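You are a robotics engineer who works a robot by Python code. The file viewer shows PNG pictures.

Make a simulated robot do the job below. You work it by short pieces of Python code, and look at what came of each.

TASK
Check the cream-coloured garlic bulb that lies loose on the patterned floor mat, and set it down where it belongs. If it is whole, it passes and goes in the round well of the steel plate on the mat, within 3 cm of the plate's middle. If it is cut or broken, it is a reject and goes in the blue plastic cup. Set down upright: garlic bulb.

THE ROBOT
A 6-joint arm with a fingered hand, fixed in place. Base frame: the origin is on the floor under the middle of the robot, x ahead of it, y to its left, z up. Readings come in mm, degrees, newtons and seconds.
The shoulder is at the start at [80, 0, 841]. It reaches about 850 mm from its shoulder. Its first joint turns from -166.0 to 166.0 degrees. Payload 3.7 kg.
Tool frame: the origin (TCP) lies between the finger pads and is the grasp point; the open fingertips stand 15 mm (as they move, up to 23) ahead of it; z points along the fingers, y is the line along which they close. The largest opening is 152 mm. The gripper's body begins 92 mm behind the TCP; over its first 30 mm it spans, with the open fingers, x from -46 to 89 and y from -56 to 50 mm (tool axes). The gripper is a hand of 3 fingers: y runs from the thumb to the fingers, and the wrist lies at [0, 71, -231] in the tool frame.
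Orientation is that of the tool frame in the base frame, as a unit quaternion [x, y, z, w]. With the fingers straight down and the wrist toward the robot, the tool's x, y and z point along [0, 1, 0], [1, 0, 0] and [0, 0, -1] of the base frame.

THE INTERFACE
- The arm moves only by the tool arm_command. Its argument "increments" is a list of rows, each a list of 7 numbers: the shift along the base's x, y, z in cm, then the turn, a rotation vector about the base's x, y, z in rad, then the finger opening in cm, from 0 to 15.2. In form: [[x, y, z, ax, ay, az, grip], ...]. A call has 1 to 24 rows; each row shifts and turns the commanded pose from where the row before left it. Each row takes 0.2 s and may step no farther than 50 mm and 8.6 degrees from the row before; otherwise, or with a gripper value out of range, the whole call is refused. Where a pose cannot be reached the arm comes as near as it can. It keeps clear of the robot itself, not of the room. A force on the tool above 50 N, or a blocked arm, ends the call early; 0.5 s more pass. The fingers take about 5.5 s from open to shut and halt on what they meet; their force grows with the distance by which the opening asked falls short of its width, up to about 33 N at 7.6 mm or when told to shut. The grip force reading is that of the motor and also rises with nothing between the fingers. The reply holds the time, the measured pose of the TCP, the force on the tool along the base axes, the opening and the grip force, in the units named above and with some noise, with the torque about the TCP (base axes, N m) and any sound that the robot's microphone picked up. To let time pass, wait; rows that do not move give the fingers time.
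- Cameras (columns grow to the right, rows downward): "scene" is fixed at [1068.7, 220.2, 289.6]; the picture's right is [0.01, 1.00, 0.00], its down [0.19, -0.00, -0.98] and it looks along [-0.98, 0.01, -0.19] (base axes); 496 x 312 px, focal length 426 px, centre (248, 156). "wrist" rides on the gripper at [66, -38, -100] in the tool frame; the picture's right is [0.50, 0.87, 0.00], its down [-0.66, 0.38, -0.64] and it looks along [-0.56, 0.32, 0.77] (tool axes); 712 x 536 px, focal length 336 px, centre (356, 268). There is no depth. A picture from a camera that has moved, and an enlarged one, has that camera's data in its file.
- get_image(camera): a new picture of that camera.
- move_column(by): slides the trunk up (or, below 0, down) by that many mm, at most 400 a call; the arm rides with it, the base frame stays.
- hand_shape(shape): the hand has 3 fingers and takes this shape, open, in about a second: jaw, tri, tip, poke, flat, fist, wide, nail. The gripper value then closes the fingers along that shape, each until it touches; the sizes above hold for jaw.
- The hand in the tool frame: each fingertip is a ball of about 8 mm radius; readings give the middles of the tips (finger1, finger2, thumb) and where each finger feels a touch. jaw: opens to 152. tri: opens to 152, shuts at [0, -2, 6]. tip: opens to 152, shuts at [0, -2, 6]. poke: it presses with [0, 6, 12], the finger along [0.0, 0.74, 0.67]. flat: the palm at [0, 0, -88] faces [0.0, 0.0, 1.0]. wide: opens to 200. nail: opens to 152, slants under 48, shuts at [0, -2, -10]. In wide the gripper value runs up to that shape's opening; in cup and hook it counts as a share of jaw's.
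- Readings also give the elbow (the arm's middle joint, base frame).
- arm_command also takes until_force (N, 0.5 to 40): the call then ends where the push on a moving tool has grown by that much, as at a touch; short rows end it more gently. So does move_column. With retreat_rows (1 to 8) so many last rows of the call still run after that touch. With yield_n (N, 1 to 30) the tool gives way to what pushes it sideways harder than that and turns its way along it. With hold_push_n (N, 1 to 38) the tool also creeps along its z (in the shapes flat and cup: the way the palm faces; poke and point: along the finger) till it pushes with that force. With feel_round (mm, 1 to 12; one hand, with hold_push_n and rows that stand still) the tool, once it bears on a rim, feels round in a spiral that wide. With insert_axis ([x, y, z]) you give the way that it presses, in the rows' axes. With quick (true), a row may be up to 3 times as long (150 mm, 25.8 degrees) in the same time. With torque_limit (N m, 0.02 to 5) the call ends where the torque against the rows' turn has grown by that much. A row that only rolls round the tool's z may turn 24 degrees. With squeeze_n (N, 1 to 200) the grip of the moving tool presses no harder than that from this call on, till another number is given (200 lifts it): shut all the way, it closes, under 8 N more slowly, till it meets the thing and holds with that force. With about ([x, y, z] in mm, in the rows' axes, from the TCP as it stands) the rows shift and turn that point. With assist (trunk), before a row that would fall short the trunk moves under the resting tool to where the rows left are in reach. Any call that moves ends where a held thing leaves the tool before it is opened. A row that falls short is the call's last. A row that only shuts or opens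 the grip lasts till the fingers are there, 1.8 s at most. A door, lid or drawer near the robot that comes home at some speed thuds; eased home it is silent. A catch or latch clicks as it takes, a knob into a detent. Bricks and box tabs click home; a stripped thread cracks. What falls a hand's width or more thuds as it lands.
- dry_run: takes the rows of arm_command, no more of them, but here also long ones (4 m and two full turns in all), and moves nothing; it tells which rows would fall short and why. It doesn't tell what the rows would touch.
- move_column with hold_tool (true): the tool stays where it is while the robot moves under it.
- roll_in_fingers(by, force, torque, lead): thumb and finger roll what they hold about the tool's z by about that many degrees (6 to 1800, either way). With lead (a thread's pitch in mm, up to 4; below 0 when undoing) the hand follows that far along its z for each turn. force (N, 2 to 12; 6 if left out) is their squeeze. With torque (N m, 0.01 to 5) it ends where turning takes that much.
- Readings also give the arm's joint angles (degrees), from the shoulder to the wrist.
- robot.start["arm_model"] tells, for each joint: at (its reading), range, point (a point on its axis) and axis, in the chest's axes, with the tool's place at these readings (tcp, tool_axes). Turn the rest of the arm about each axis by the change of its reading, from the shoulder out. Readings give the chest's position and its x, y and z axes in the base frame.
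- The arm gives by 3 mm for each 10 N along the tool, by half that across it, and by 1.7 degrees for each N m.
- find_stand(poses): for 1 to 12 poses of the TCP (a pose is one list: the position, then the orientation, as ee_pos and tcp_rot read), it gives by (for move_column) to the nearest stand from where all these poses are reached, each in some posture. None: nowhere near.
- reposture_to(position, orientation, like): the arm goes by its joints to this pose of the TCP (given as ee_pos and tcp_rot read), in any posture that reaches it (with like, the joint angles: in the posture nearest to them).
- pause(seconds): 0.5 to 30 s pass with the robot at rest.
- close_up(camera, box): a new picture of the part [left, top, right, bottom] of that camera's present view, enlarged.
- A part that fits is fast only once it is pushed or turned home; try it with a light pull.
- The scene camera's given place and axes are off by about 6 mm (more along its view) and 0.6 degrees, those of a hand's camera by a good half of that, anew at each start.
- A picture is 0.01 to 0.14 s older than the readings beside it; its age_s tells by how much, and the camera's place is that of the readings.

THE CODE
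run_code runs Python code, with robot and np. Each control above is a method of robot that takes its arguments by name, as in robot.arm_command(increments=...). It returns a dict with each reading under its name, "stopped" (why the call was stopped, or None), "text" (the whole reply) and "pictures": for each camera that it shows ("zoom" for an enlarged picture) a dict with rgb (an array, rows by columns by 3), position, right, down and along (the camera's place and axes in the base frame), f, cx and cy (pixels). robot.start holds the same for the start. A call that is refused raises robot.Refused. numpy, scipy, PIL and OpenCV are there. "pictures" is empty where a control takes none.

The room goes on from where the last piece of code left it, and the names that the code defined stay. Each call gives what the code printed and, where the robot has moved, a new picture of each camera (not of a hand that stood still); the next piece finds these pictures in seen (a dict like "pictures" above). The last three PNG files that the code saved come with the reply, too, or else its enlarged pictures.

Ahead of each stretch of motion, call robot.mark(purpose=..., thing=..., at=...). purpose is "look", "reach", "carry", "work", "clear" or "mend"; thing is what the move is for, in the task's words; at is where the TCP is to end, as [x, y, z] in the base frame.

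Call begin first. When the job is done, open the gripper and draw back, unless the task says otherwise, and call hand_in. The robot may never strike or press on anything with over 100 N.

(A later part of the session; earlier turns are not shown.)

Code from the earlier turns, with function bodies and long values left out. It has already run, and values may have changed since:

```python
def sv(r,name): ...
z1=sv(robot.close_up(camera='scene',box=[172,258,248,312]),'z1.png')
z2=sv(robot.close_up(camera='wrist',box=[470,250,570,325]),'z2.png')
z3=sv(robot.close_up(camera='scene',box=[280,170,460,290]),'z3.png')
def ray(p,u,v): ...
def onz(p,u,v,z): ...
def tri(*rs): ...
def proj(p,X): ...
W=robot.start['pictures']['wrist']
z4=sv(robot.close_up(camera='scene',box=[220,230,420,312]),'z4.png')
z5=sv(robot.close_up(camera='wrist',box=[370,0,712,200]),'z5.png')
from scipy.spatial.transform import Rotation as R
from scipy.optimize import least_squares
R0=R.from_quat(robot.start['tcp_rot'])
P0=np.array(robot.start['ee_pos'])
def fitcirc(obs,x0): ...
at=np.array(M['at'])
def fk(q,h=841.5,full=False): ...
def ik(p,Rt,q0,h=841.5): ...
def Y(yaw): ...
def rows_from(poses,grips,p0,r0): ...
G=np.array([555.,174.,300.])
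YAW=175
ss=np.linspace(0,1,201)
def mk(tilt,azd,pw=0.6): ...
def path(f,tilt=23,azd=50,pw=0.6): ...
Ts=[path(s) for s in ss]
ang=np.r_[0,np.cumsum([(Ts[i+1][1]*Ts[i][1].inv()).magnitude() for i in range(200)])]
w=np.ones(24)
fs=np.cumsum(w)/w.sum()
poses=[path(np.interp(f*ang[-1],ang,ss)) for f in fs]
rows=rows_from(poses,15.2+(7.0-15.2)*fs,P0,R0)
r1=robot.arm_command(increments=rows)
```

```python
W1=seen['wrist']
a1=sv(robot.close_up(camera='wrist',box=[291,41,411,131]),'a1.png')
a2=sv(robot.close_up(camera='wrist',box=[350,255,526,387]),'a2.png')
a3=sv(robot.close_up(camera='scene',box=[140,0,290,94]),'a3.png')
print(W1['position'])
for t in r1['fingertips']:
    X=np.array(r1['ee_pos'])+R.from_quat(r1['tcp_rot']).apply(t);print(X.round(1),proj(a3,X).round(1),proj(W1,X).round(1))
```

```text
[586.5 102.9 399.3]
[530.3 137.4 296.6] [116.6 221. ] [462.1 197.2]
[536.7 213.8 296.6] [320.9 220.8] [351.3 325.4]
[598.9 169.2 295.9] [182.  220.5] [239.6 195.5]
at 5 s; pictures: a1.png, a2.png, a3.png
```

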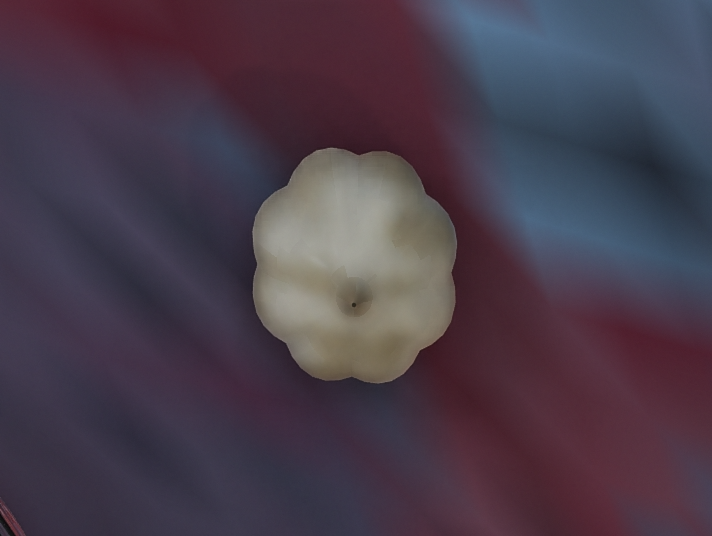

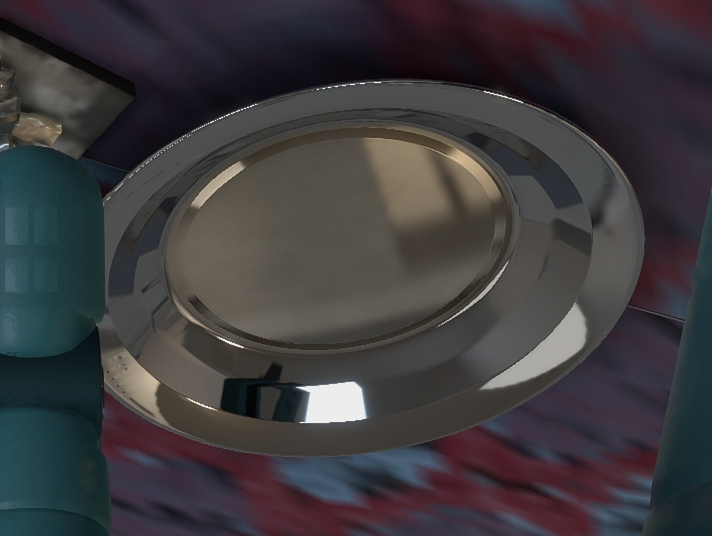

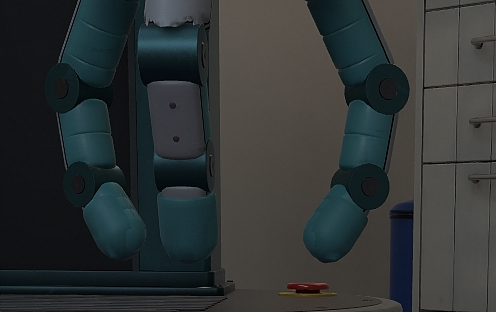

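```python
print('tip',tri(ray(z1,234.5,77),ray(z2,411,365),ray(a1,354,304)))
print('tip w',tri(ray(z2,411,365),ray(a1,354,304)))
print('tip s',tri(ray(z1,234.5,77),ray(a1,354,304)))
print('ctr',tri(ray(z1,236,186),ray(z2,359,264),ray(a1,354.5,268)))
pa=[(a2,*q) for q in [(105,202),(200,131),(300,92),(400,80),(500,94),(590,138),(635,195),(644,250),(620,318),(550,385),(450,433),(330,456),(220,447),(140,418)]]
ps=[(z3,*q) for q in [(66,98),(408,128),(220,59),(260,165),(130,61.5),(330,76),(120,141),(350,159)]]
pw=[(z5,*q) for q in [(35,0),(160,104),(250,113),(350,98),(440,62),(520,0)]]
for o in (pa+ps+pw,pa+ps,pa+pw): print(fitcirc(o,[300,450,30,115]))
def fitz(obs,z):
    P=np.array([onz(p,u,v,z)[:2] for p,u,v in obs])
    s=least_squares(lambda x:np.linalg.norm(P-x[:2],axis=1)-x[2],[*P.mean(0),80]);return s.x.round(1),np.abs(s.fun).max().round(1)
well=[(a2,*q) for q in [(163,260),(190,190),(260,140),(360,120),(450,135),(505,180),(519,225),(490,288),(420,335),(320,354),(230,341),(180,305)]]
for z in (0,5,10): print(z,fitz(well,z))
bo=[(z4,*q) for q in [(31,255),(45,210),(100,179),(200,163),(300,175),(380,205),(430,250),(446,290)]]+[(W1,*q) for q in [(140,140),(152,104),(200,81),(250,92),(290,125),(310,180),(295,218),(150,180)]]
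print('bowl',fitcirc(bo,[650,300,70,90]))
```

```text
tip (array([555.66197342, 175.24926549,  37.3526443 ]), [np.float64(0.595915345887072), np.float64(1.7236959751923218), np.float64(2.2083199970965808)])
tip w (array([555.46445438, 175.58689611,  37.63591612]), [np.float64(1.949417621415032), np.float64(1.9494176214150534)])
tip s (array([556.72287177, 175.96722879,  38.08861826]), [np.float64(1.23916016308694), np.float64(1.2391601630869389)])
ctr (array([556.06978647, 175.34206826,  11.26752763]), [np.float64(0.8360401452126364), np.float64(1.4961747327858903), np.float64(2.172125148614674)])
(array([271.1, 452.6,  25. , 122. ]), array([-2.7, -2.8, -0.7,  0.2, -0.2, -0.3, -0.2, -0.3, -0.5, -2.4, -3.8,
       -3.7, -3.8, -2.4, -3.1,  5.7,  3.2,  3.3,  3.3,  5.2,  0.7,  3.7,
        2.3,  3.2, -0.1, -0.8, -0.1, -2.7]))
(array([272. , 452.6,  25.4, 121.9]), array([-3.3, -3.2, -0.8,  0.3,  0.1,  0.3,  0.5,  0.4,  0.2, -1.8, -3.5,
       -3.7, -4.1, -3. , -2.7,  5.3,  3. ,  3.4,  3.3,  4.8,  1. ,  3.6]))
(array([271. , 449.6,  25.8, 119.8]), array([-0.2, -1.3,  0.1,  0.4, -0.3, -0.6, -0.5, -0.2,  0.2, -0.8, -1.2,
       -0.1,  0.5,  1.9,  1.7,  2.5, -0.4, -0.7,  0.5, -1.6]))
0 (array([271.5, 449.4,  76.5]), np.float64(1.6))
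5 (array([275.4, 445.1,  75.5]), np.float64(1.6))
10 (array([279.3, 440.7,  74.6]), np.float64(1.6))
bowl (array([643.7, 296. ,  63.9,  86.2]), array([ 1. ,  2. ,  0.7,  0.4, -0.9, -0.5, -0.4,  3.1, -0.9, -0.8, -0.9,
       -0.6, -0.6, -0.3, -1.1, -0.4]))
at 5 s; pictures: none, as the robot has not moved
```

```python
r2=robot.move_column(by=-200);print(r2['text'])
W2=robot.get_image(camera='wrist')['pictures']['wrist']
u,v=proj(W2,[556,175,15]);print(u,v)
b1=sv(robot.close_up(camera='wrist',box=[int(u-80),int(v-60),int(u+80),int(v+60)]),'b1.png')
b2=sv(robot.close_up(camera='scene',box=[110,185,312,312]),'b2.png')
```

```text
t: 8.1
ee_pos: [554.8, 174.2, 100.4]
tcp_rot: [-0.676, 0.737, 0.002, 0.0]
wrist_force: [0.1, -0.3, -0.1]
torque: [-0.01, 0.01, -0.02]
width: 71.7
grasp_force: 0.0
shape: jaw
fingertips: [[38.2, 21.9, 5.7], [-38.4, 22.1, 5.8], [0.6, -43.7, 6.2]]
joint angles: [-23.9, 25.6, 0.0, 68.4, -21.0, -59.6, -145.9]
elbow: [242.7, 73.3, 347.3]
trunk travel left (down, up): [-2.0, 838.0]
chest position: [-1.3, -0.7, 641.3]
chest axes: [[1.0, 0.0, 0.0], [0.0, 1.0, 0.0], [0.0, 0.0, 1.0]]
352.4544440499602 160.82385371964546
at 8 s; pictures: scene, wrist, b1.png, b2.png
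```

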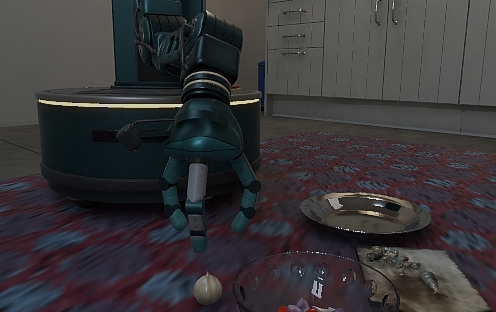

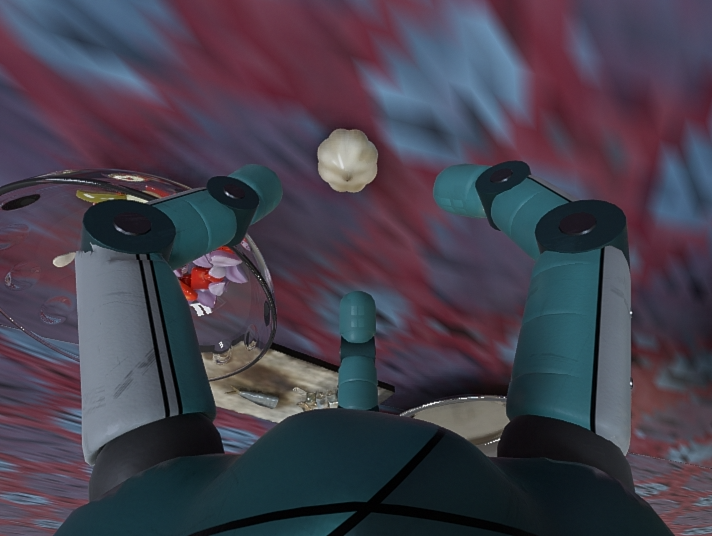

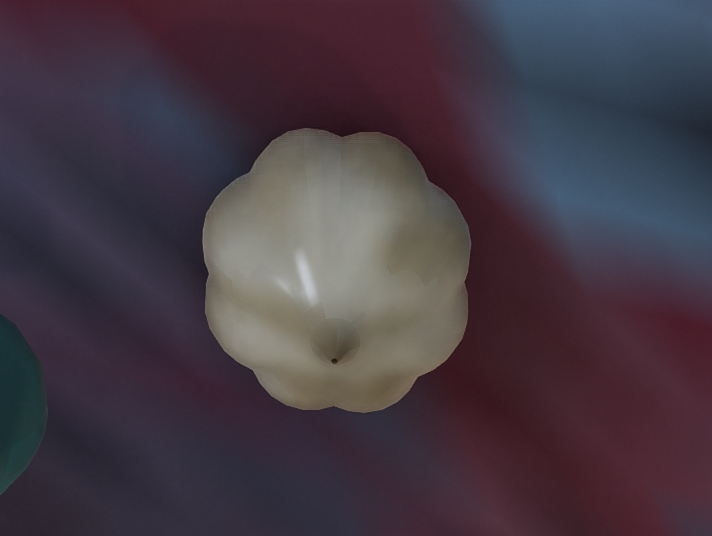

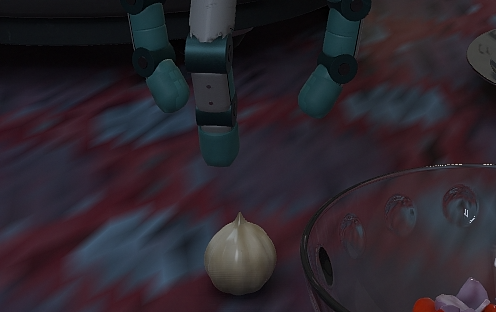

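```python
print('tip',tri(ray(z1,234.5,77),ray(z2,411,365),ray(a1,354,304),ray(b1,334,361)))
print('tip',tri(ray(a1,354,304),ray(b1,334,361)),tri(ray(z1,234.5,77),ray(b1,334,361)))
print('ctr',tri(ray(z1,236,186),ray(b1,337,270)),tri(ray(a1,354.5,268),ray(b1,337,270)))
for z in (38,41): print(onz(b1,334,361,z))
Rn=R.from_quat(r2['tcp_rot']);Pn=np.array(r2['ee_pos'])
for t,s_,w_ in zip(r2['fingertips'],[(172,97),(315,100),(219,148)],[(458,190),(357,308),(257,189)]):
    X,e=tri(ray(b2,*s_),ray(W2,*w_));print(t,Rn.inv().apply(X-Pn).round(1),np.round(e,1),proj(b2,Pn+Rn.apply(t)).round())
import cv2
# height of the mat from its pattern in two wrist pictures
def ortho(p,z,x0,y0,n=160):
    xs,ys=np.meshgrid(x0+np.arange(n),y0+np.arange(n));X=np.stack([xs.ravel(),ys.ravel(),np.full(n*n,z)],1)
    uv=proj(p,X).reshape(n,n,2).astype(np.float32)
    return cv2.remap(p['rgb'],uv[...,0]-.5,uv[...,1]-.5,cv2.INTER_LINEAR).astype(float)
for z in range(-12,14,3):
    A=ortho(W1,z,440,60,90);B=ortho(W2,z,440,60,90);C=ortho(W,z,440,60,90)
    f=lambda A:(A[...,2]-A[...,0]).ravel()
    print(z,np.corrcoef(f(A),f(B))[0,1].round(3),np.corrcoef(f(C),f(B))[0,1].round(3))
print(robot.dry_run(increments=[[0.1,0.2,-8.2,0,0,0,6]])['text'])
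```

```text
tip (array([556.46304042, 175.71534347,  37.65591296]), [np.float64(0.9763126079056358), np.float64(2.6052348292348593), np.float64(1.5504018033275442), np.float64(2.0760765332465096)])
tip (array([556.8982159 , 177.88848952,  35.93872069]), [np.float64(0.6556354741281067), np.float64(0.6556354741282431)]) (array([558.41257706, 175.73058168,  39.0808794 ]), [np.float64(0.935879914985264), np.float64(0.9358799149853366)])
ctr (array([558.5535942 , 175.72493046,  12.80607779]), [np.float64(1.047042874954554), np.float64(1.0470428749546037)]) (array([556.90826952, 178.29001523,   8.35774598]), [np.float64(0.6489367260975547), np.float64(0.6489367260974929)])
[557.87658306 177.1978078   38.        ]
[558.41055384 175.84830981  41.        ]
[38.2, 21.9, 5.7] [37.9 20.1  7.4] [1. 1.] [174.  92.]
[-38.4, 22.1, 5.8] [-37.3  22.7  10.2] [1.6 1.6] [315.  95.]
[0.6, -43.7, 6.2] [  1.3 -40.8   9.9] [0.7 0.7] [220. 142.]
-12 0.924 0.697
-9 0.909 0.714
-6 0.891 0.714
-3 0.87 0.697
0 0.846 0.668
3 0.82 0.626
6 0.79 0.576
9 0.759 0.521
12 0.727 0.462
every row is in reach
fingertips at the last pose, as now bent (base frame): [[530.0, 140.0, 12.0], [537.0, 216.0, 12.0], [600.0, 172.0, 12.0]]
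at 8 s; pictures: scene, wrist
```

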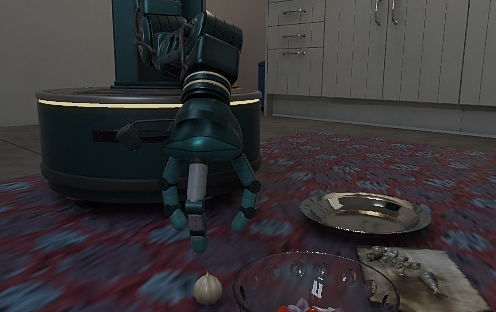

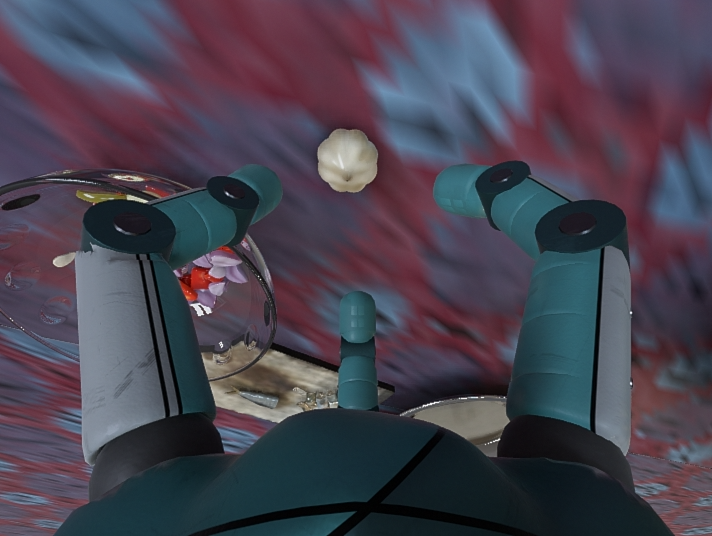

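```python
d=np.array([557,176,19.5])-np.array(r2['ee_pos'])
w=np.array([.5,1,1.2,1.2,1,.7,.4,.2]);w/=w.sum()
rows=[[*(d*x/10),0,0,0,7.0-1.0*c] for x,c in zip(w,np.cumsum(w))]
r3=robot.arm_command(increments=[[float(a) for a in r] for r in rows]);print(r3['text'])
c2=sv(robot.close_up(camera='scene',box=[140,218,290,312]),'c2.png')
```

```text
t: 10.0
ee_pos: [557.0, 174.8, 19.2]
tcp_rot: [-0.675, 0.738, 0.002, 0.0]
wrist_force: [-0.1, -0.4, 0.6]
torque: [-0.01, -0.01, 0.0]
width: 60.0
grasp_force: 0.0
shape: jaw
fingertips: [[33.8, 18.6, 5.3], [-32.8, 19.6, 6.2], [-0.2, -37.5, 5.2]]
joint angles: [-24.0, 31.6, 0.0, 39.4, -29.7, -38.7, -132.9]
elbow: [270.2, 84.6, 369.4]
joints allow a turn about the tool's z of: [20.0, -20.0]
trunk travel left (down, up): [-2.0, 838.0]
chest position: [-1.3, -0.6, 641.3]
chest axes: [[1.0, 0.0, -0.0001], [0.0, 1.0, -0.0001], [0.0001, 0.0001, 1.0]]
at 10 s; pictures: scene, wrist, c2.png
```

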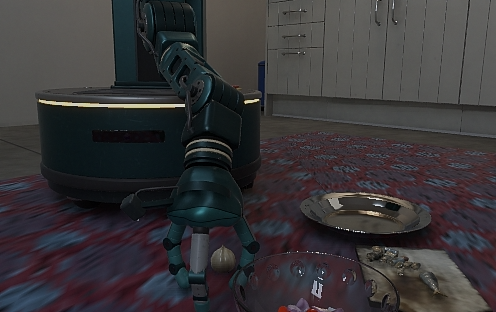

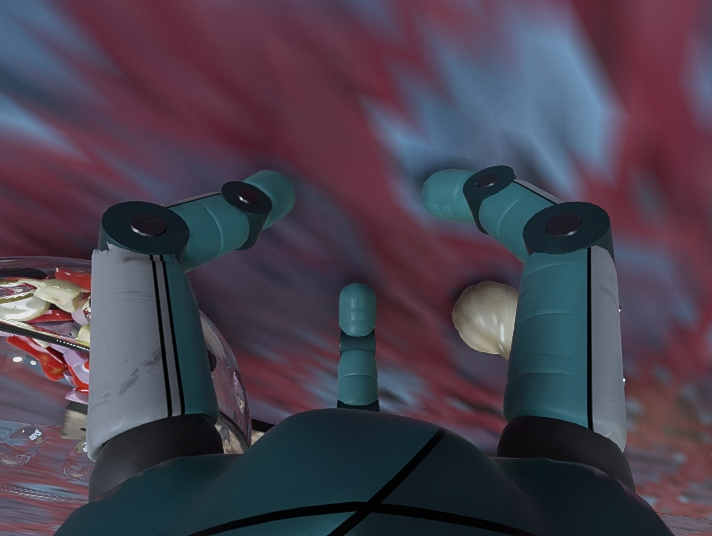

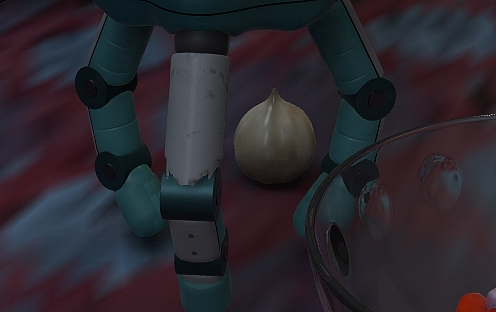

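```python
W3=robot.get_image(camera='wrist')['pictures']['wrist']
d1=sv(robot.close_up(camera='scene',box=[182,232,266,285]),'d1.png')
d2=sv(robot.close_up(camera='wrist',box=[410,260,570,380]),'d2.png')
print(onz(c2,275,88,37.5),onz(c2,275,143,11.5))
print(tri(ray(c2,275,143),ray(W3,491,318)))
print(proj(d1,onz(c2,275,88,37.5)))
```

```text
[467.96480659 190.87024214  37.5       ] [469.36877044 190.6414916   11.5       ]
(array([477.65751568, 189.88291756,  13.1520612 ]), [np.float64(2.2861537384434505), np.float64(2.286153738443482)])
[243.01810016  72.27705808]
at 10 s; pictures: d1.png, d2.png
```

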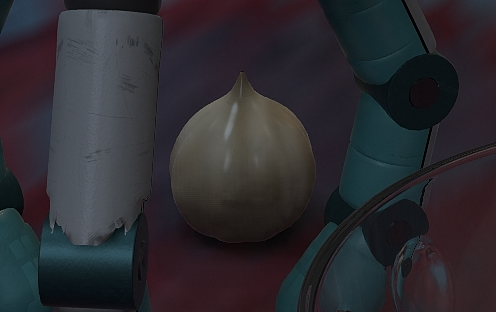

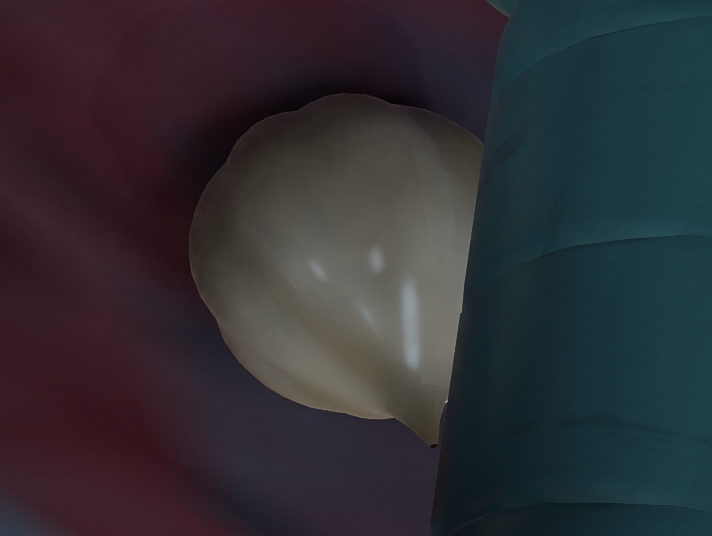

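```python
T,e=tri(ray(d1,242.5,72),ray(d2,433,445));print(T,e)
for z in (37.5,39,41): print(z,onz(d2,433,445,z).round(1),onz(d1,242.5,72,z).round(1),'| before',onz(b1,334,361,z).round(1),onz(z1,234.5,77,z).round(1))
Rn=R.from_quat(r3['tcp_rot']);Pn=np.array(r3['ee_pos'])
print([(Pn+Rn.apply(t)).round(1) for t in r3['fingertips']])
```

```text
[477.79830689 189.84567884  38.06496779] [np.float64(3.543168602207622), np.float64(3.543168602207597)]
37.5 [482.4 186.1  37.5] [467.9 190.7  37.5] | before [557.8 177.4  37.5] [556.3 174.7  37.5]
39 [484.3 184.6  39. ] [471.5 190.9  39. ] | before [558.1 176.7  39. ] [559.3 175.   39. ]
41 [486.9 182.6  41. ] [476.3 191.1  41. ] | before [558.4 175.8  41. ] [563.4 175.4  41. ]
[array([535.5, 142.8,  13.9]), array([540.4, 209.2,  13.1]), array([594.4, 171.7,  13.9])]
at 10 s; pictures: none, as the robot has not moved
```

```python
def adj(p,x):
    B=np.array([p['right'],p['down'],p['along']]).T
    B2=B@R.from_rotvec(np.radians(x[3:6])).as_matrix()
    q=dict(p);q['position']=p['position']+B@x[:3];q['right'],q['down'],q['along']=B2.T;return q
def perp(p,u,v,X):
    o,dd=ray(p,u,v);return np.cross(X-o,dd)
R2=R.from_quat(r2['tcp_rot']);P2=np.array(r2['ee_pos'])
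def res(x):
    s,wv=x[:6],x[6:12];A=x[12:15];B=np.r_[x[15:17],x[14]];out=[]
    for p,k,u,v,X in [(z1,s,234.5,77,A),(z2,wv,411,365,A),(a1,wv,354,304,A),(b1,wv,334,361,A),(d1,s,242.5,72,B),(d2,wv,433,445,B)]:
        out+=list(perp(adj(p,k),u,v,X)/0.7)
    for t,s_,w_ in zip(r2['fingertips'],[(172,97),(315,100),(219,148)],[(458,190),(357,308),(257,189)]):
        t=np.array(t);t=t+np.r_[t[:2]/np.linalg.norm(t[:2])*x[17],x[18]];X=P2+R2.apply(t)
        out+=list(perp(adj(b2,s),*s_,X)/1.5)+list(perp(adj(W2,wv),*w_,X)/1.5)
    for o,k in ((pa+pw,wv),(ps,s)):
        out+=[(np.linalg.norm(onz(adj(p,k),u,v,x[21])[:2]-x[19:21])-x[22])/3 for p,u,v in o]
    return np.r_[out,s/[4,4,8,.4,.4,.4],wv/[2,2,4,.25,.25,.25],x[17:19]/3]
sol=least_squares(res,np.r_[np.zeros(12),557,176,38,480,188,0,0,272,450,25,121]);X=sol.x;print(X.round(1),sol.cost)
tgt=np.array([X[15],X[16],19.5]);cur=np.array(r3['ee_pos'])
n=10;ts=np.arange(1,n+1)/n;sm=ts*ts*(3-2*ts)
poses=[(cur+(tgt-cur)*s+[0,0,24*np.sin(np.pi*t)**1.5 if t<1 else 0],Y(YAW)) for s,t in zip(sm,ts)]
rows=rows_from(poses,[6.5]+[7.0]*9,cur,Y(YAW))
print(robot.dry_run(increments=rows)['text']);print(ik(tgt,Y(YAW),r3['joint angles'],641.3))
```

```text
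[ 1.100e+00  3.000e-01  2.000e+00 -2.000e-01 -2.000e-01 -2.000e-01
 -4.000e-01  5.000e-01 -9.500e+00 -0.000e+00 -1.000e-01 -1.000e-01
  5.594e+02  1.750e+02  3.700e+01  4.736e+02  1.902e+02  5.000e-01
  4.500e+00  2.658e+02  4.562e+02  2.130e+01  1.241e+02] 10.706861425319055
would fall short: row 7, 8, 9, 10 (row 7: the arm would meet the robot's body; short by 5.0 mm and 0.0 degrees; the last pose is in reach with the trunk moved by 50.0 mm; with assist the robot looks for a place from which the rows are in reach)
fingertips at the last pose, as now bent (base frame): [[452.0, 159.0, 14.0], [458.0, 226.0, 14.0], [512.0, 188.0, 14.0]]
(array([ -31.33797326,   15.21195506,    0.        ,   66.79253526,
        -29.0255753 ,  -51.7386441 , -131.6396662 ]), np.float64(5.647959396638121e-13))
at 10 s; pictures: scene, wrist
```

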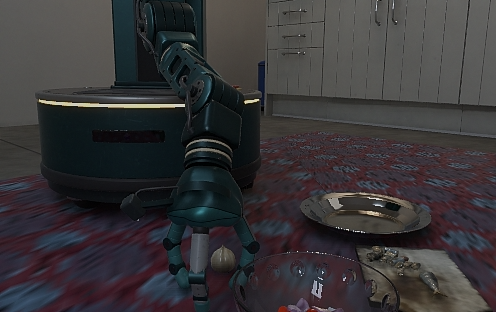

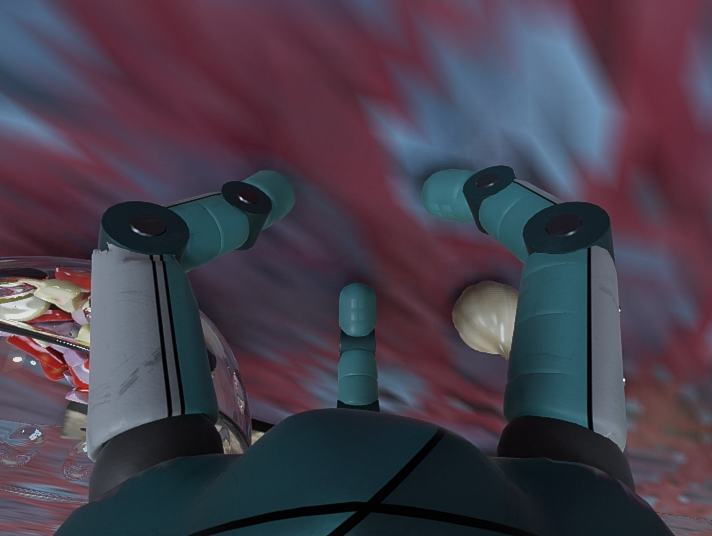

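```python
np.set_printoptions(suppress=True)
tgt=np.array([475.5,190,19.5])
for yaw in (175,165,155,145,135):
    q=Y(yaw).as_quat().tolist()
    print(yaw,robot.find_stand(poses=[tgt.tolist()+q])['text'],robot.find_stand(poses=[tgt.tolist()+q,[475,190,80]+q])['text'])
    rr=rows_from([(cur+[0,0,30],Y(YAW)),(tgt+[0,0,35],Y(yaw)),(tgt,Y(yaw))],[7,7,7],cur,Y(YAW))
    print('  ',robot.dry_run(increments=rr)['text'].split('\n')[0])
    for h in (641,666,691):
        for dz in (0,60):
            qq,e=ik(tgt+[0,0,dz],Y(yaw),r3['joint angles'],h);print('     ',h,dz,qq.round(),round(e),fk(qq,h,True)[2][3].round(),fk(qq,h,True)[2][5].round())
for p,r in poses[4:8]:
    qq,e=ik(p,r,r3['joint angles'],641.3);print(p.round(),qq.round(),fk(qq,641.3,True)[2][3].round(),fk(qq,641.3,True)[2][5].round())
for yaw in (200,210,220,230):
    for h in (641,666,681,691):
        qq,e=ik(np.array([269,453,20]),Y(yaw),[-70,30,0,40,-30,-40,-130],h);print(yaw,h,qq.round(),round(e))
```

```text
175 by: None by: None
   would fall short: row 2, 3 (row 2: the arm would meet the robot's body; short by 13.0 mm and 0.0 degrees; the last pose is in reach with the trunk moved by 50.0 mm; with assist the robot looks for a place from which the rows are in reach)
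      641 0 [ -31.   15.    0.   66.  -29.  -52. -132.] 0 [188.  65. 322.] [405. 196. 250.]
      641 60 [ -31.   14.    0.   82.  -25.  -64. -139.] 0 [179.  60. 318.] [405. 196. 310.]
      666 0 [ -31.   17.    0.   58.  -32.  -46. -127.] 0 [196.  70. 351.] [405. 196. 250.]
      666 60 [ -31.   14.    0.   76.  -26.  -59. -137.] 0 [181.  61. 344.] [405. 196. 310.]
      691 0 [ -31.   20.    0.   47.  -37.  -39. -121.] 0 [210.  78. 383.] [405. 196. 250.]
      691 60 [ -31.   15.    0.   69.  -28.  -54. -133.] 0 [185.  63. 370.] [405. 196. 310.]
165 by: None by: None
   would fall short: row 2, 3 (row 2: the arm would meet the robot's body; short by 4.0 mm and 0.0 degrees; the last pose is in reach with the trunk moved by 50.0 mm; with assist the robot looks for a place from which the rows are in reach)
      641 0 [ -33.   17.    0.   64.  -35.  -57. -119.] 0 [194.  72. 325.] [407. 208. 250.]
      641 60 [ -33.   15.    0.   80.  -31.  -69. -128.] 0 [185.  66. 321.] [407. 208. 310.]
      666 0 [ -33.   19.    0.   55.  -37.  -51. -114.] 0 [203.  78. 355.] [407. 208. 250.]
      666 60 [ -33.   16.    0.   74.  -32.  -64. -125.] 0 [187.  68. 347.] [407. 208. 310.]
      691 0 [ -33.   22.    0.   43.  -42.  -45. -107.] 0 [218.  88. 389.] [407. 208. 250.]
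      691 60 [ -33.   17.    0.   67.  -34.  -59. -121.] 0 [191.  70. 374.] [407. 208. 310.]
155 by: None by: None
   would fall short: row 3 (row 3: the arm would meet the robot's body; short by 14.0 mm and 0.0 degrees; the last pose is in reach with the trunk moved by 50.0 mm; with assist the robot looks for a place from which the rows are in reach)
      641 0 [ -34.   19.    0.   61.  -38.  -62. -108.] 0 [202.  81. 330.] [412. 220. 250.]
      641 60 [ -34.   17.    0.   77.  -35.  -74. -118.] 0 [192.  74. 325.] [412. 220. 310.]
      666 0 [ -34.   22.    0.   51.  -41.  -57. -103.] 0 [212.  87. 361.] [412. 220. 250.]
      666 60 [ -34.   18.    0.   71.  -36.  -69. -114.] 0 [194.  75. 351.] [412. 220. 310.]
      691 0 [-34.  25.   0.  38. -46. -50. -95.] 0 [229.  99. 398.] [412. 220. 250.]
      691 60 [ -34.   19.    0.   64.  -37.  -64. -110.] 0 [199.  79. 379.] [412. 220. 310.]
145 by: 0.0 by: 0.0
   every row is in reach
      641 0 [-34.  22.   0.  57. -40. -68. -98.] 0 [212.  90. 337.] [418. 231. 250.]
      641 60 [ -34.   19.    0.   74.  -38.  -80. -108.] 0 [200.  82. 330.] [418. 231. 310.]
      666 0 [-34.  24.   0.  46. -43. -62. -93.] 0 [223.  98. 370.] [418. 231. 250.]
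      666 60 [ -34.   20.    0.   68.  -39.  -75. -104.] 0 [203.  84. 357.] [418. 231. 310.]
      691 0 [-34.  30.   0.  30. -48. -54. -84.] 0 [246. 113. 412.] [418. 231. 250.]
      691 60 [ -34.   21.    0.   60.  -40.  -70. -100.] 0 [209.  88. 385.] [418. 231. 310.]
135 by: 0.0 by: 0.0
   every row is in reach
      641 0 [-35.  25.   0.  52. -41. -73. -89.] 0 [223.  99. 345.] [426. 240. 250.]
      641 60 [-35.  21.   0.  71. -39. -85. -99.] 0 [210.  90. 336.] [426. 240. 310.]
      666 0 [-35.  28.   0.  40. -43. -67. -83.] 0 [237. 109. 381.] [426. 240. 250.]
      666 60 [-35.  22.   0.  64. -40. -80. -95.] 0 [213.  92. 363.] [426. 240. 310.]
      691 0 [-35.  38.   0.  13. -50. -55. -69.] 2 [275. 135. 443.] [424. 239. 251.]
      691 60 [-35.  24.   0.  56. -41. -75. -91.] 0 [220.  97. 393.] [426. 240. 310.]
[515. 183.  43.] [ -27.   21.    0.   64.  -26.  -52. -137.] [217.  70. 334.] [445. 189. 274.]
[503. 185.  42.] [ -28.   19.    0.   66.  -26.  -53. -137.] [206.  68. 329.] [433. 191. 272.]
[492. 187.  37.] [ -30.   17.    0.   68.  -27.  -54. -135.] [197.  66. 325.] [421. 193. 268.]
[482. 189.  30.] [ -30.   16.    0.   68.  -28.  -53. -134.] [191.  65. 323.] [412. 195. 261.]
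200 641 [ -74.   32.    0.   39.  -41.  -53. -105.] 0
200 666 [-74.  41.   0.  13. -52. -41. -89.] 2
200 681 [-74.  40.   0.  13. -54. -40. -87.] 11
200 691 [-74.  39.   0.  13. -55. -39. -86.] 18
210 641 [ -73.   29.    0.   44.  -36.  -48. -118.] 0
210 666 [ -73.   35.    0.   27.  -44.  -39. -108.] 0
210 681 [-73.  39.   0.  13. -54. -33. -96.] 5
210 691 [-73.  39.   0.  13. -55. -32. -94.] 12
220 641 [ -72.   27.    0.   48.  -30.  -43. -132.] 0
220 666 [ -72.   31.    0.   34.  -36.  -35. -124.] 0
220 681 [ -72.   39.    0.   13.  -51.  -26. -107.] 1
220 691 [ -72.   38.    0.   13.  -53.  -25. -105.] 7
230 641 [ -70.   25.    0.   51.  -20.  -40. -148.] 0
230 666 [ -70.   29.    0.   38.  -25.  -31. -142.] 0
230 681 [ -70.   34.    0.   25.  -33.  -24. -133.] 0
230 691 [ -70.   38.    0.   13.  -45.  -18. -120.] 4
at 10 s; pictures: scene, wrist
```

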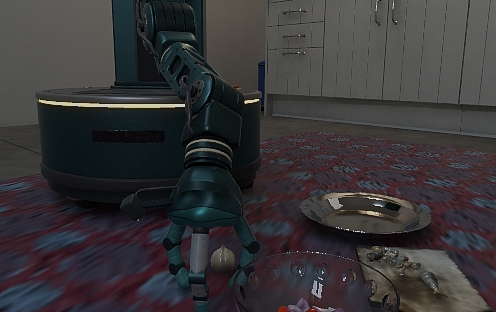

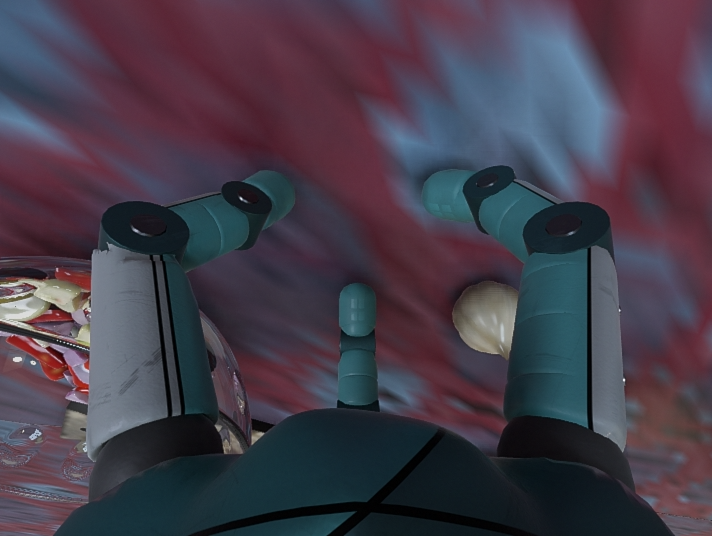

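```python
YG=140
n=12;ts=np.arange(1,n+1)/n
def sst(t): t=np.clip(t,0,1);return t*t*(3-2*t)
poses=[(cur+(tgt-cur)*sst(t/0.85)+[0,0,38*max(0,np.sin(np.pi*t))**1.3],Y(YAW+(YG-YAW)*sst(t/0.8))) for t in ts]
gr=[6.5]+[7.0]*(n-1)
rows=rows_from(poses,gr,cur,Y(YAW))
for p,r in poses:
    tips=p+r.apply(np.array(r2['fingertips']));kn=p+r.apply(np.array(r2['fingertips'])*[1.75,1.75,0])
    print(p.round(),(np.linalg.norm(tips-[475.5,190,15],axis=1).min()-29).round(),(np.linalg.norm(kn[:,:2]-[644,296],axis=1).min()-88-13).round())
print(max(np.degrees(np.linalg.norm(r[3:6])) for r in rows),robot.dry_run(increments=rows)['text'])
PL=np.array([269,453,0.])
rr=rows_from([poses[5],poses[-1],(tgt+[5,5,50],Y(YG)),(np.array([410,350,100.]),Y(172)),(PL+[0,0,80],Y(205)),(PL+[0,0,15],Y(205))],[7]*6,cur,Y(YAW))
print(robot.dry_run(increments=rr)['text'])
```

```text
[555. 175.  26.] 38.0 29.0
[549. 176.  35.] 36.0 31.0
[540. 178.  43.] 32.0 33.0
[529. 180.  51.] 25.0 36.0
[517. 182.  56.] 20.0 39.0
[506. 184.  57.] 18.0 43.0
[495. 186.  56.] 18.0 47.0
[485. 188.  51.] 18.0 51.0
[479. 189.  44.] 18.0 54.0
[476. 190.  35.] 17.0 57.0
[476. 190.  26.] 15.0 57.0
[476. 190.  20.] 15.0 57.0
5.427607783564801 every row is in reach
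fingertips at the last pose, as now bent (base frame): [[439.0, 177.0, 13.0], [482.0, 228.0, 14.0], [505.0, 166.0, 14.0]]
every row is in reach
fingertips at the last pose, as now bent (base frame): [[266.0, 415.0, 9.0], [238.0, 476.0, 9.0], [303.0, 470.0, 9.0]]
at 10 s; pictures: scene, wrist
```

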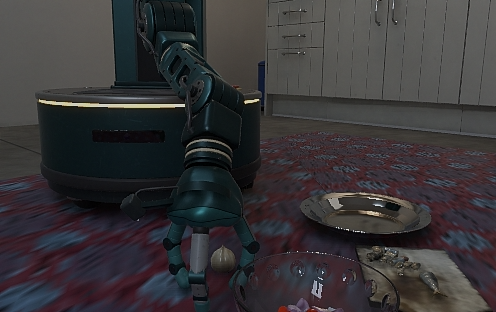

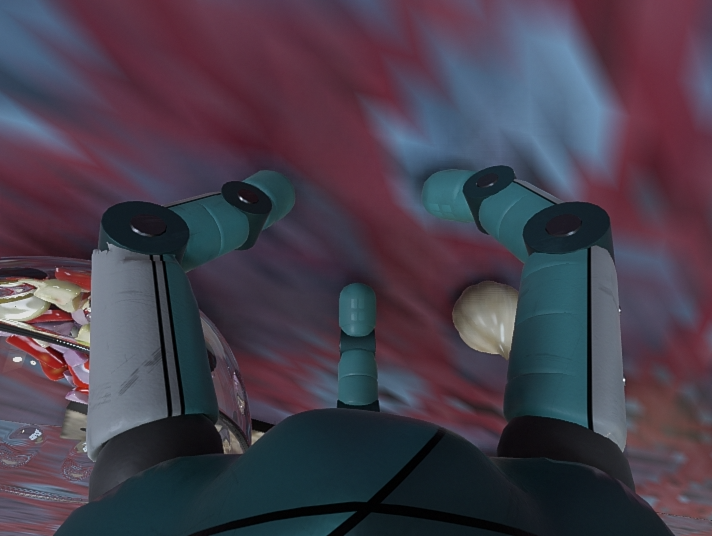

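```python
robot.mark(purpose='reach',thing='garlic bulb',at=tgt.tolist())
r4=robot.arm_command(increments=rows);print(r4['text'])
e1=sv(robot.close_up(camera='scene',box=[164,215,284,291]),'e1.png')
```

```text
t: 12.7
ee_pos: [476.0, 189.8, 20.1]
tcp_rot: [-0.421, 0.907, 0.0, 0.003]
wrist_force: [-0.3, 0.6, 0.2]
torque: [0.02, 0.0, -0.01]
width: 69.4
grasp_force: 0.0
shape: jaw
fingertips: [[36.8, 22.5, 6.0], [-36.9, 20.6, 6.2], [-0.5, -42.6, 5.9]]
joint angles: [-34.7, 23.2, 0.0, 54.4, -41.3, -70.7, -93.0]
elbow: [218.0, 96.5, 341.8]
joints allow a turn about the tool's z of: [40.0, -10.0]
trunk travel left (down, up): [-2.0, 838.0]
chest position: [-1.3, -0.6, 641.3]
chest axes: [[1.0, 0.0, -0.0001], [0.0, 1.0, -0.0001], [0.0001, 0.0001, 1.0]]
at 13 s; pictures: scene, wrist, e1.png
```

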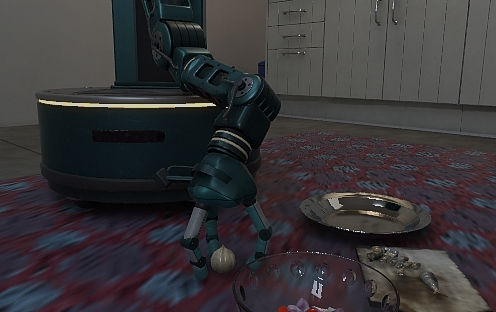

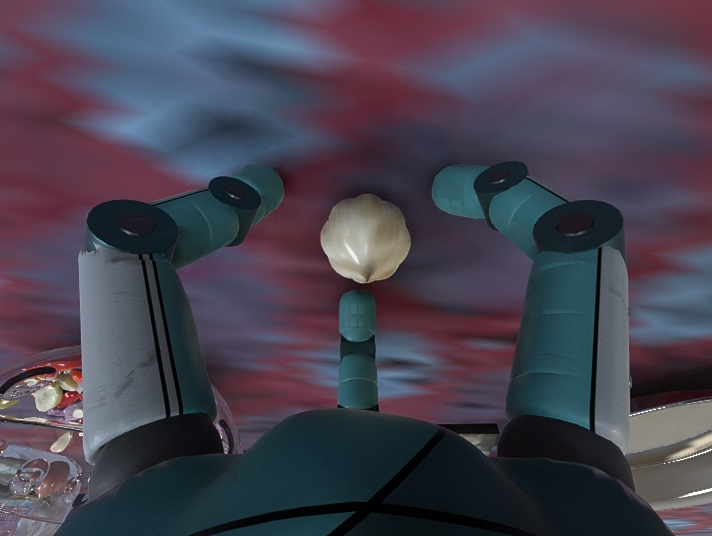

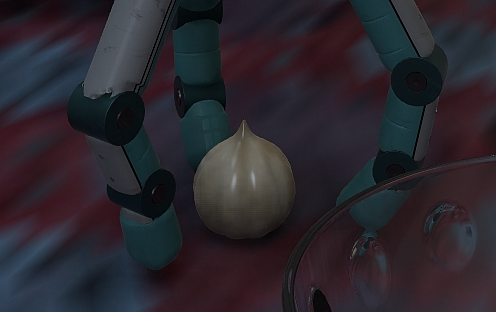

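```python
W4=adj(seen['wrist'],X[6:12]);E1=adj(e1,X[:6])
print(tri(ray(E1,244.5,187),ray(W4,366,239)),tri(ray(E1,244,120),ray(W4,366,283)))
for s_,w_ in [((155,243),(259,190)),((208,150),(457,191)),((362,208),(357,307))]: print(tri(ray(E1,*s_),ray(W4,*w_)))
Rn=R.from_quat(r4['tcp_rot']);Pn=np.array(r4['ee_pos'])
print([(Pn+Rn.apply(t)).round(1) for t in r4['fingertips']])
```

```text
(array([471.15310018, 190.39852966,  10.48492142]), [np.float64(0.08887755071699249), np.float64(0.08887755071698437)]) (array([471.71745059, 190.68089019,  36.92773299]), [np.float64(0.18135441239165134), np.float64(0.18135441239167996)])
(array([508.60242445, 161.8394824 ,   7.62478716]), [np.float64(0.42484327827866697), np.float64(0.4248432782786161)])
(array([433.6851455 , 174.95923914,   8.67599279]), [np.float64(0.4596847344136866), np.float64(0.45968473441365876)])
(array([482.73300117, 233.18930267,   7.8199091 ]), [np.float64(0.03405416865059249), np.float64(0.03405416865063524)])
[array([435.1, 176.2,  13.8]), array([484.1, 231.3,  14. ]), array([508.9, 162.7,  14.3])]
at 13 s; pictures: none, as the robot has not moved
```

```python
rows=[[-0.18,0.025,-0.03,0,0,0,6.2],[-0.18,0.025,-0.03,0,0,0,5.4],[0,0,0,0,0,0,0]]
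print(robot.dry_run(increments=rows)['text'])
r5=robot.arm_command(increments=rows,squeeze_n=8);print(r5['text'])
e2=sv(robot.close_up(camera='scene',box=[164,215,284,291]),'e2.png')
```

```text
every row is in reach
fingertips at the last pose, as now bent (base frame): [[431.0, 177.0, 13.0], [480.0, 233.0, 13.0], [505.0, 163.0, 13.0]]
t: 15.3
ee_pos: [472.0, 192.1, 17.5]
tcp_rot: [-0.421, 0.907, 0.0, 0.003]
wrist_force: [0.3, 0.4, 0.0]
torque: [0.03, 0.0, 0.01]
width: 29.4
grasp_force: 8.2
shape: jaw
fingertips: [[20.0, 10.7, 4.6], [-19.3, 10.7, 4.9], [0.4, -18.1, 4.8]]
touch: [[14.1, 10.0, 2.1], [-13.7, 9.6, 2.9], [1.2, -13.5, 2.3]]
joint angles: [-35.1, 22.7, 0.0, 54.9, -41.3, -70.9, -92.8]
elbow: [212.1, 96.1, 337.2]
joints allow a turn about the tool's z of: [40.0, -10.0]
trunk travel left (down, up): [-2.0, 838.0]
chest position: [-1.3, -0.6, 641.3]
chest axes: [[1.0, 0.0, -0.0001], [0.0, 1.0, -0.0001], [0.0001, 0.0001, 1.0]]
at 15 s; pictures: scene, wrist, e2.png
```

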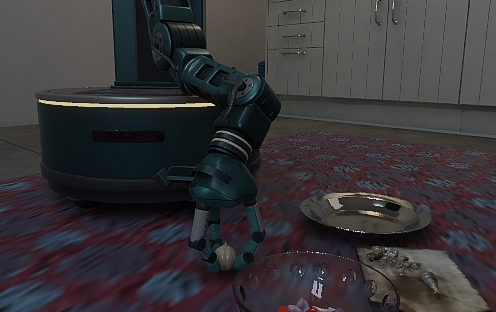

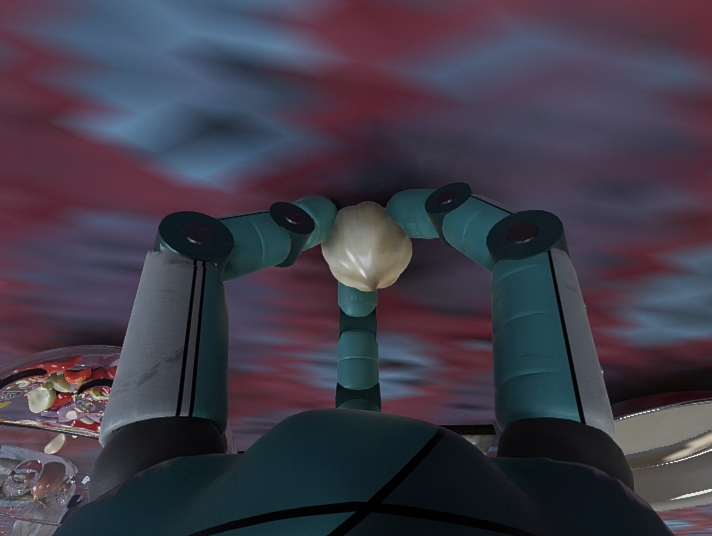

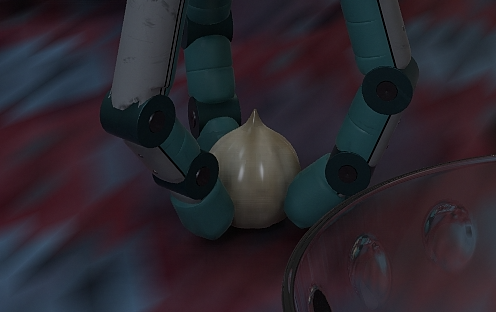

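```python
cur=np.array(r5['ee_pos']);YP=200
end=np.array([268,454,52.])
def pol(p): return np.hypot(p[0]-80,p[1]),np.arctan2(p[1],p[0]-80)
(ra,aa),(rb,ab)=pol(cur),pol(end)
n=18;poses=[]
for t in np.arange(1,n+1)/n:
    s=sst((t-0.08)/0.87);rr_=ra+(rb-ra)*s;a=aa+(ab-aa)*s
    z=cur[2]+(88-cur[2])*sst(t/0.38)+(end[2]-88)*sst((t-0.66)/0.34)
    poses.append((np.array([80+rr_*np.cos(a),rr_*np.sin(a),z]),Y(YG+(YP-YG)*s)))
rows=rows_from(poses,[0]*n,cur,Y(YG))
dr=robot.dry_run(increments=rows+[[0,0,-4,0,0,0,0]])['text'];print(dr)
if dr.startswith('every'):
    robot.mark(purpose='carry',thing='garlic bulb',at=[268,454,18])
    r6=robot.arm_command(increments=rows);print(r6['text'])
    f1=sv(robot.close_up(camera='scene',box=[290,145,440,240]),'f1.png')
```

```text
every row is in reach
fingertips at the last pose, as now bent (base frame): [[265.0, 431.0, 8.0], [251.0, 467.0, 8.0], [286.0, 460.0, 8.0]]
t: 19.4
ee_pos: [269.4, 454.7, 54.1]
tcp_rot: [0.819, -0.573, -0.001, -0.001]
wrist_force: [0.4, -0.3, 0.6]
torque: [0.0, -0.05, -0.02]
width: 28.5
grasp_force: 8.1
shape: jaw
fingertips: [[19.1, 11.3, 4.6], [-19.3, 10.7, 4.9], [0.0, -18.4, 5.9]]
touch: [[14.6, 9.2, 2.9], [-14.1, 8.7, 2.9], [0.4, -13.1, 2.8]]
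joint angles: [-74.1, 28.2, 0.0, 53.6, -36.5, -61.0, -113.6]
elbow: [130.8, 187.3, 354.6]
joints allow a turn about the tool's z of: [40.0, -40.0]
trunk travel left (down, up): [-2.0, 838.0]
chest position: [-1.3, -0.6, 641.3]
chest axes: [[1.0, 0.0, 0.0], [0.0, 1.0, -0.0002], [0.0, 0.0002, 1.0]]
at 19 s; pictures: scene, wrist, f1.png
```

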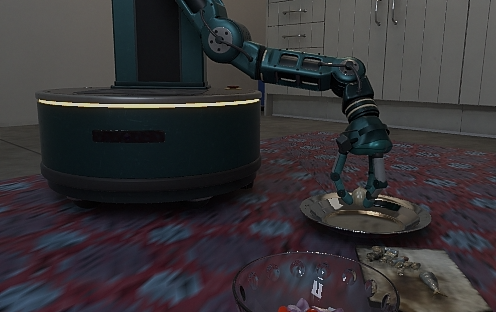

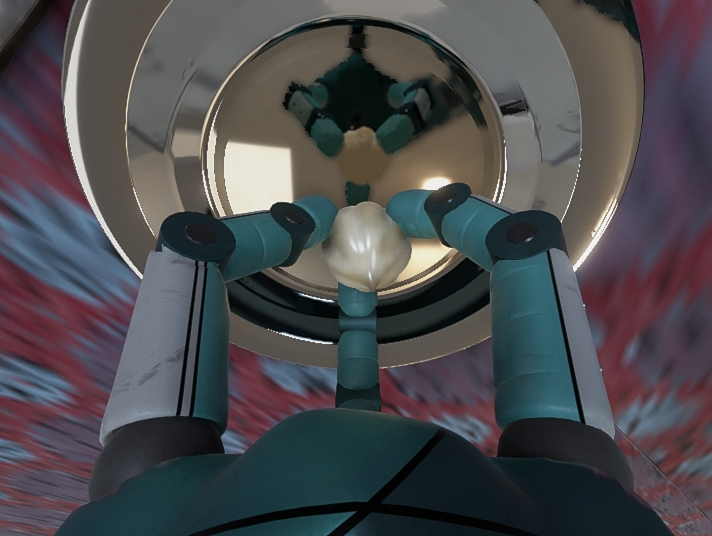

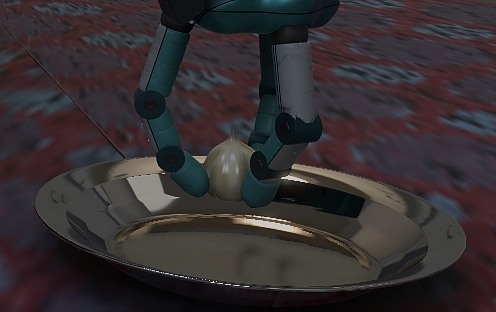

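```python
W6=adj(seen['wrist'],X[6:12]);F1=adj(f1,X[:6])
rim=[(W6,*q) for q in [(68,10),(62,90),(75,170),(110,240),(250,353),(300,364),(420,362),(480,342),(605,230),(636,160),(645,80),(638,10)]]
rs=[(F1,*q) for q in [(34,200),(466,243),(300,289),(140,157),(400,189),(120,263)]]
print(fitcirc(rim+rs,[269,453,24,122]));print(fitz(rim,22),fitz(rim,25))
wl=[(W6,*q) for q in [(201,150),(222,85),(280,31),(355,14),(430,32),(487,88),(506,150),(500,200),(420,296),(300,298)]]
for z in (-3,0,3): print(z,fitz(wl,z))
print('bulb',tri(ray(F1,232,171),ray(W6,367,246)),tri(ray(F1,232.5,130),ray(W6,371,292)))
```

```text
(array([264.5, 457.3,  21.2, 124. ]), array([ 0.5, -0.5, -0.2, -0.5,  2.8, -0.4, -0.5, -0.3, -0.6, -0.2, -0.5,
        0.5,  0.6,  0.2, -0.3,  0.8, -1.6,  0.2]))
(array([264.9, 457.4, 123.3]), np.float64(2.4)) (array([266.4, 456.1, 120.6]), np.float64(2.3))
-3 (array([262.9, 459.3,  81.6]), np.float64(2.3))
0 (array([264.1, 458.2,  80.1]), np.float64(2.2))
3 (array([265.4, 457.1,  78.6]), np.float64(2.2))
bulb (array([265.40519485, 449.27412773,  47.27670368]), [np.float64(0.2744317230311041), np.float64(0.27443172303114427)]) (array([263.0480956 , 449.40874462,  72.1247132 ]), [np.float64(0.28625439191242413), np.float64(0.28625439191234003)])
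at 19 s; pictures: none, as the robot has not moved
```

```python
rows=[[-0.02,0.12,-0.5,0,0,0,0]]*5+[[0,0,-0.3,0,0,0,0]]+[[0,0,-0.15,0,0,0,0]]*9
robot.mark(purpose='carry',thing='garlic bulb',at=[268,460,18])
r7=robot.arm_command(increments=rows,until_force=2.0);print(r7['text'])
g1=sv(robot.close_up(camera='scene',box=[318,178,408,235]),'g1.png')
```

```text
t: 22.4
ee_pos: [268.1, 459.3, 18.0]
tcp_rot: [0.819, -0.574, -0.001, -0.001]
wrist_force: [0.1, -0.2, 0.6]
torque: [0.03, 0.01, 0.0]
width: 28.9
grasp_force: 8.2
shape: jaw
fingertips: [[18.6, 10.6, 3.4], [-18.2, 9.9, 5.0], [0.0, -18.4, 5.9]]
touch: [[13.6, 8.8, 1.9], [-12.7, 8.1, 2.6], [0.2, -12.5, 2.2]]
joint angles: [-74.5, 34.5, 0.0, 33.6, -42.5, -50.7, -102.8]
elbow: [138.7, 212.6, 378.7]
joints allow a turn about the tool's z of: [10.0, -40.0]
trunk travel left (down, up): [-1.0, 839.0]
chest position: [-1.3, -0.6, 641.3]
chest axes: [[1.0, 0.0, 0.0], [0.0, 1.0, -0.0002], [0.0, 0.0002, 1.0]]
stopped in row 13: the force on the tool changed by as much as was asked; the commanded pose now lies on the row's line, as far along as the tool got
at 22 s; pictures: scene, wrist, g1.png
```

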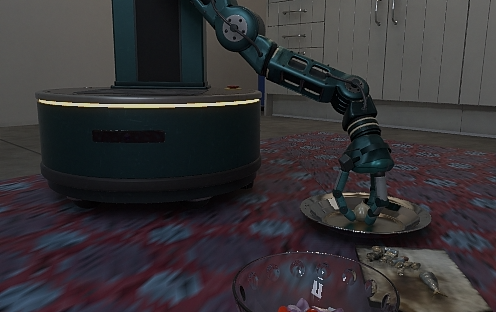

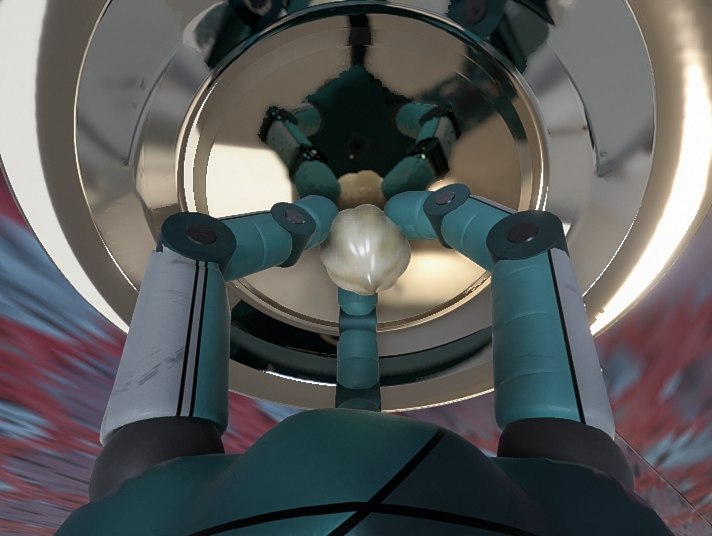

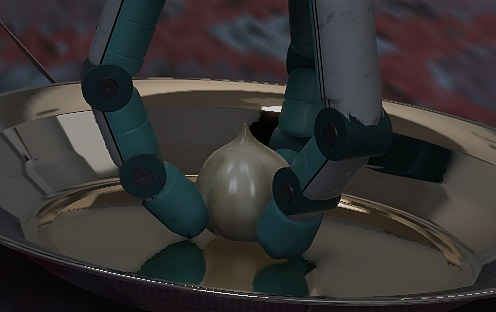

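```python
rows=[[0,0,0,0,0,0,5.6]]+[[0,0,dz,0,0,0,g] for dz,g in zip([.5,1.1,1.8,2.2,2.2,1.8,1.1,.5],[6.1,6.6,7,7,7,7,7,7])]
dr=robot.dry_run(increments=rows)['text'];print(dr)
if dr.startswith('every'):
    robot.mark(purpose='clear',thing='garlic bulb',at=[268,459,130])
    r8=robot.arm_command(increments=rows);print(r8['text'])
    h1=sv(robot.close_up(camera='scene',box=[318,178,408,235]),'h1.png')
    h2=sv(robot.close_up(camera='wrist',box=[280,80,440,200]),'h2.png')
```

```text
every row is in reach
fingertips at the last pose, as now bent (base frame): [[263.0, 437.0, 127.0], [252.0, 473.0, 126.0], [284.0, 465.0, 126.0]]
t: 25.6
ee_pos: [267.5, 458.9, 130.7]
tcp_rot: [0.819, -0.574, -0.001, -0.001]
wrist_force: [0.4, 0.8, -0.1]
torque: [0.01, 0.01, 0.03]
width: 69.5
grasp_force: 0.1
shape: jaw
fingertips: [[38.2, 22.0, 5.9], [-37.2, 21.5, 6.1], [-0.7, -43.5, 5.9]]
joint angles: [-74.4, 27.3, 0.0, 72.0, -32.7, -75.7, -123.9]
elbow: [127.8, 182.2, 353.6]
joints allow a turn about the tool's z of: [70.0, -40.0]
trunk travel left (down, up): [-1.0, 839.0]
chest position: [-1.3, -0.6, 641.3]
chest axes: [[1.0, 0.0, 0.0], [0.0, 1.0, -0.0001], [0.0, 0.0001, 1.0]]
at 26 s; pictures: scene, wrist, h1.png, h2.png
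```

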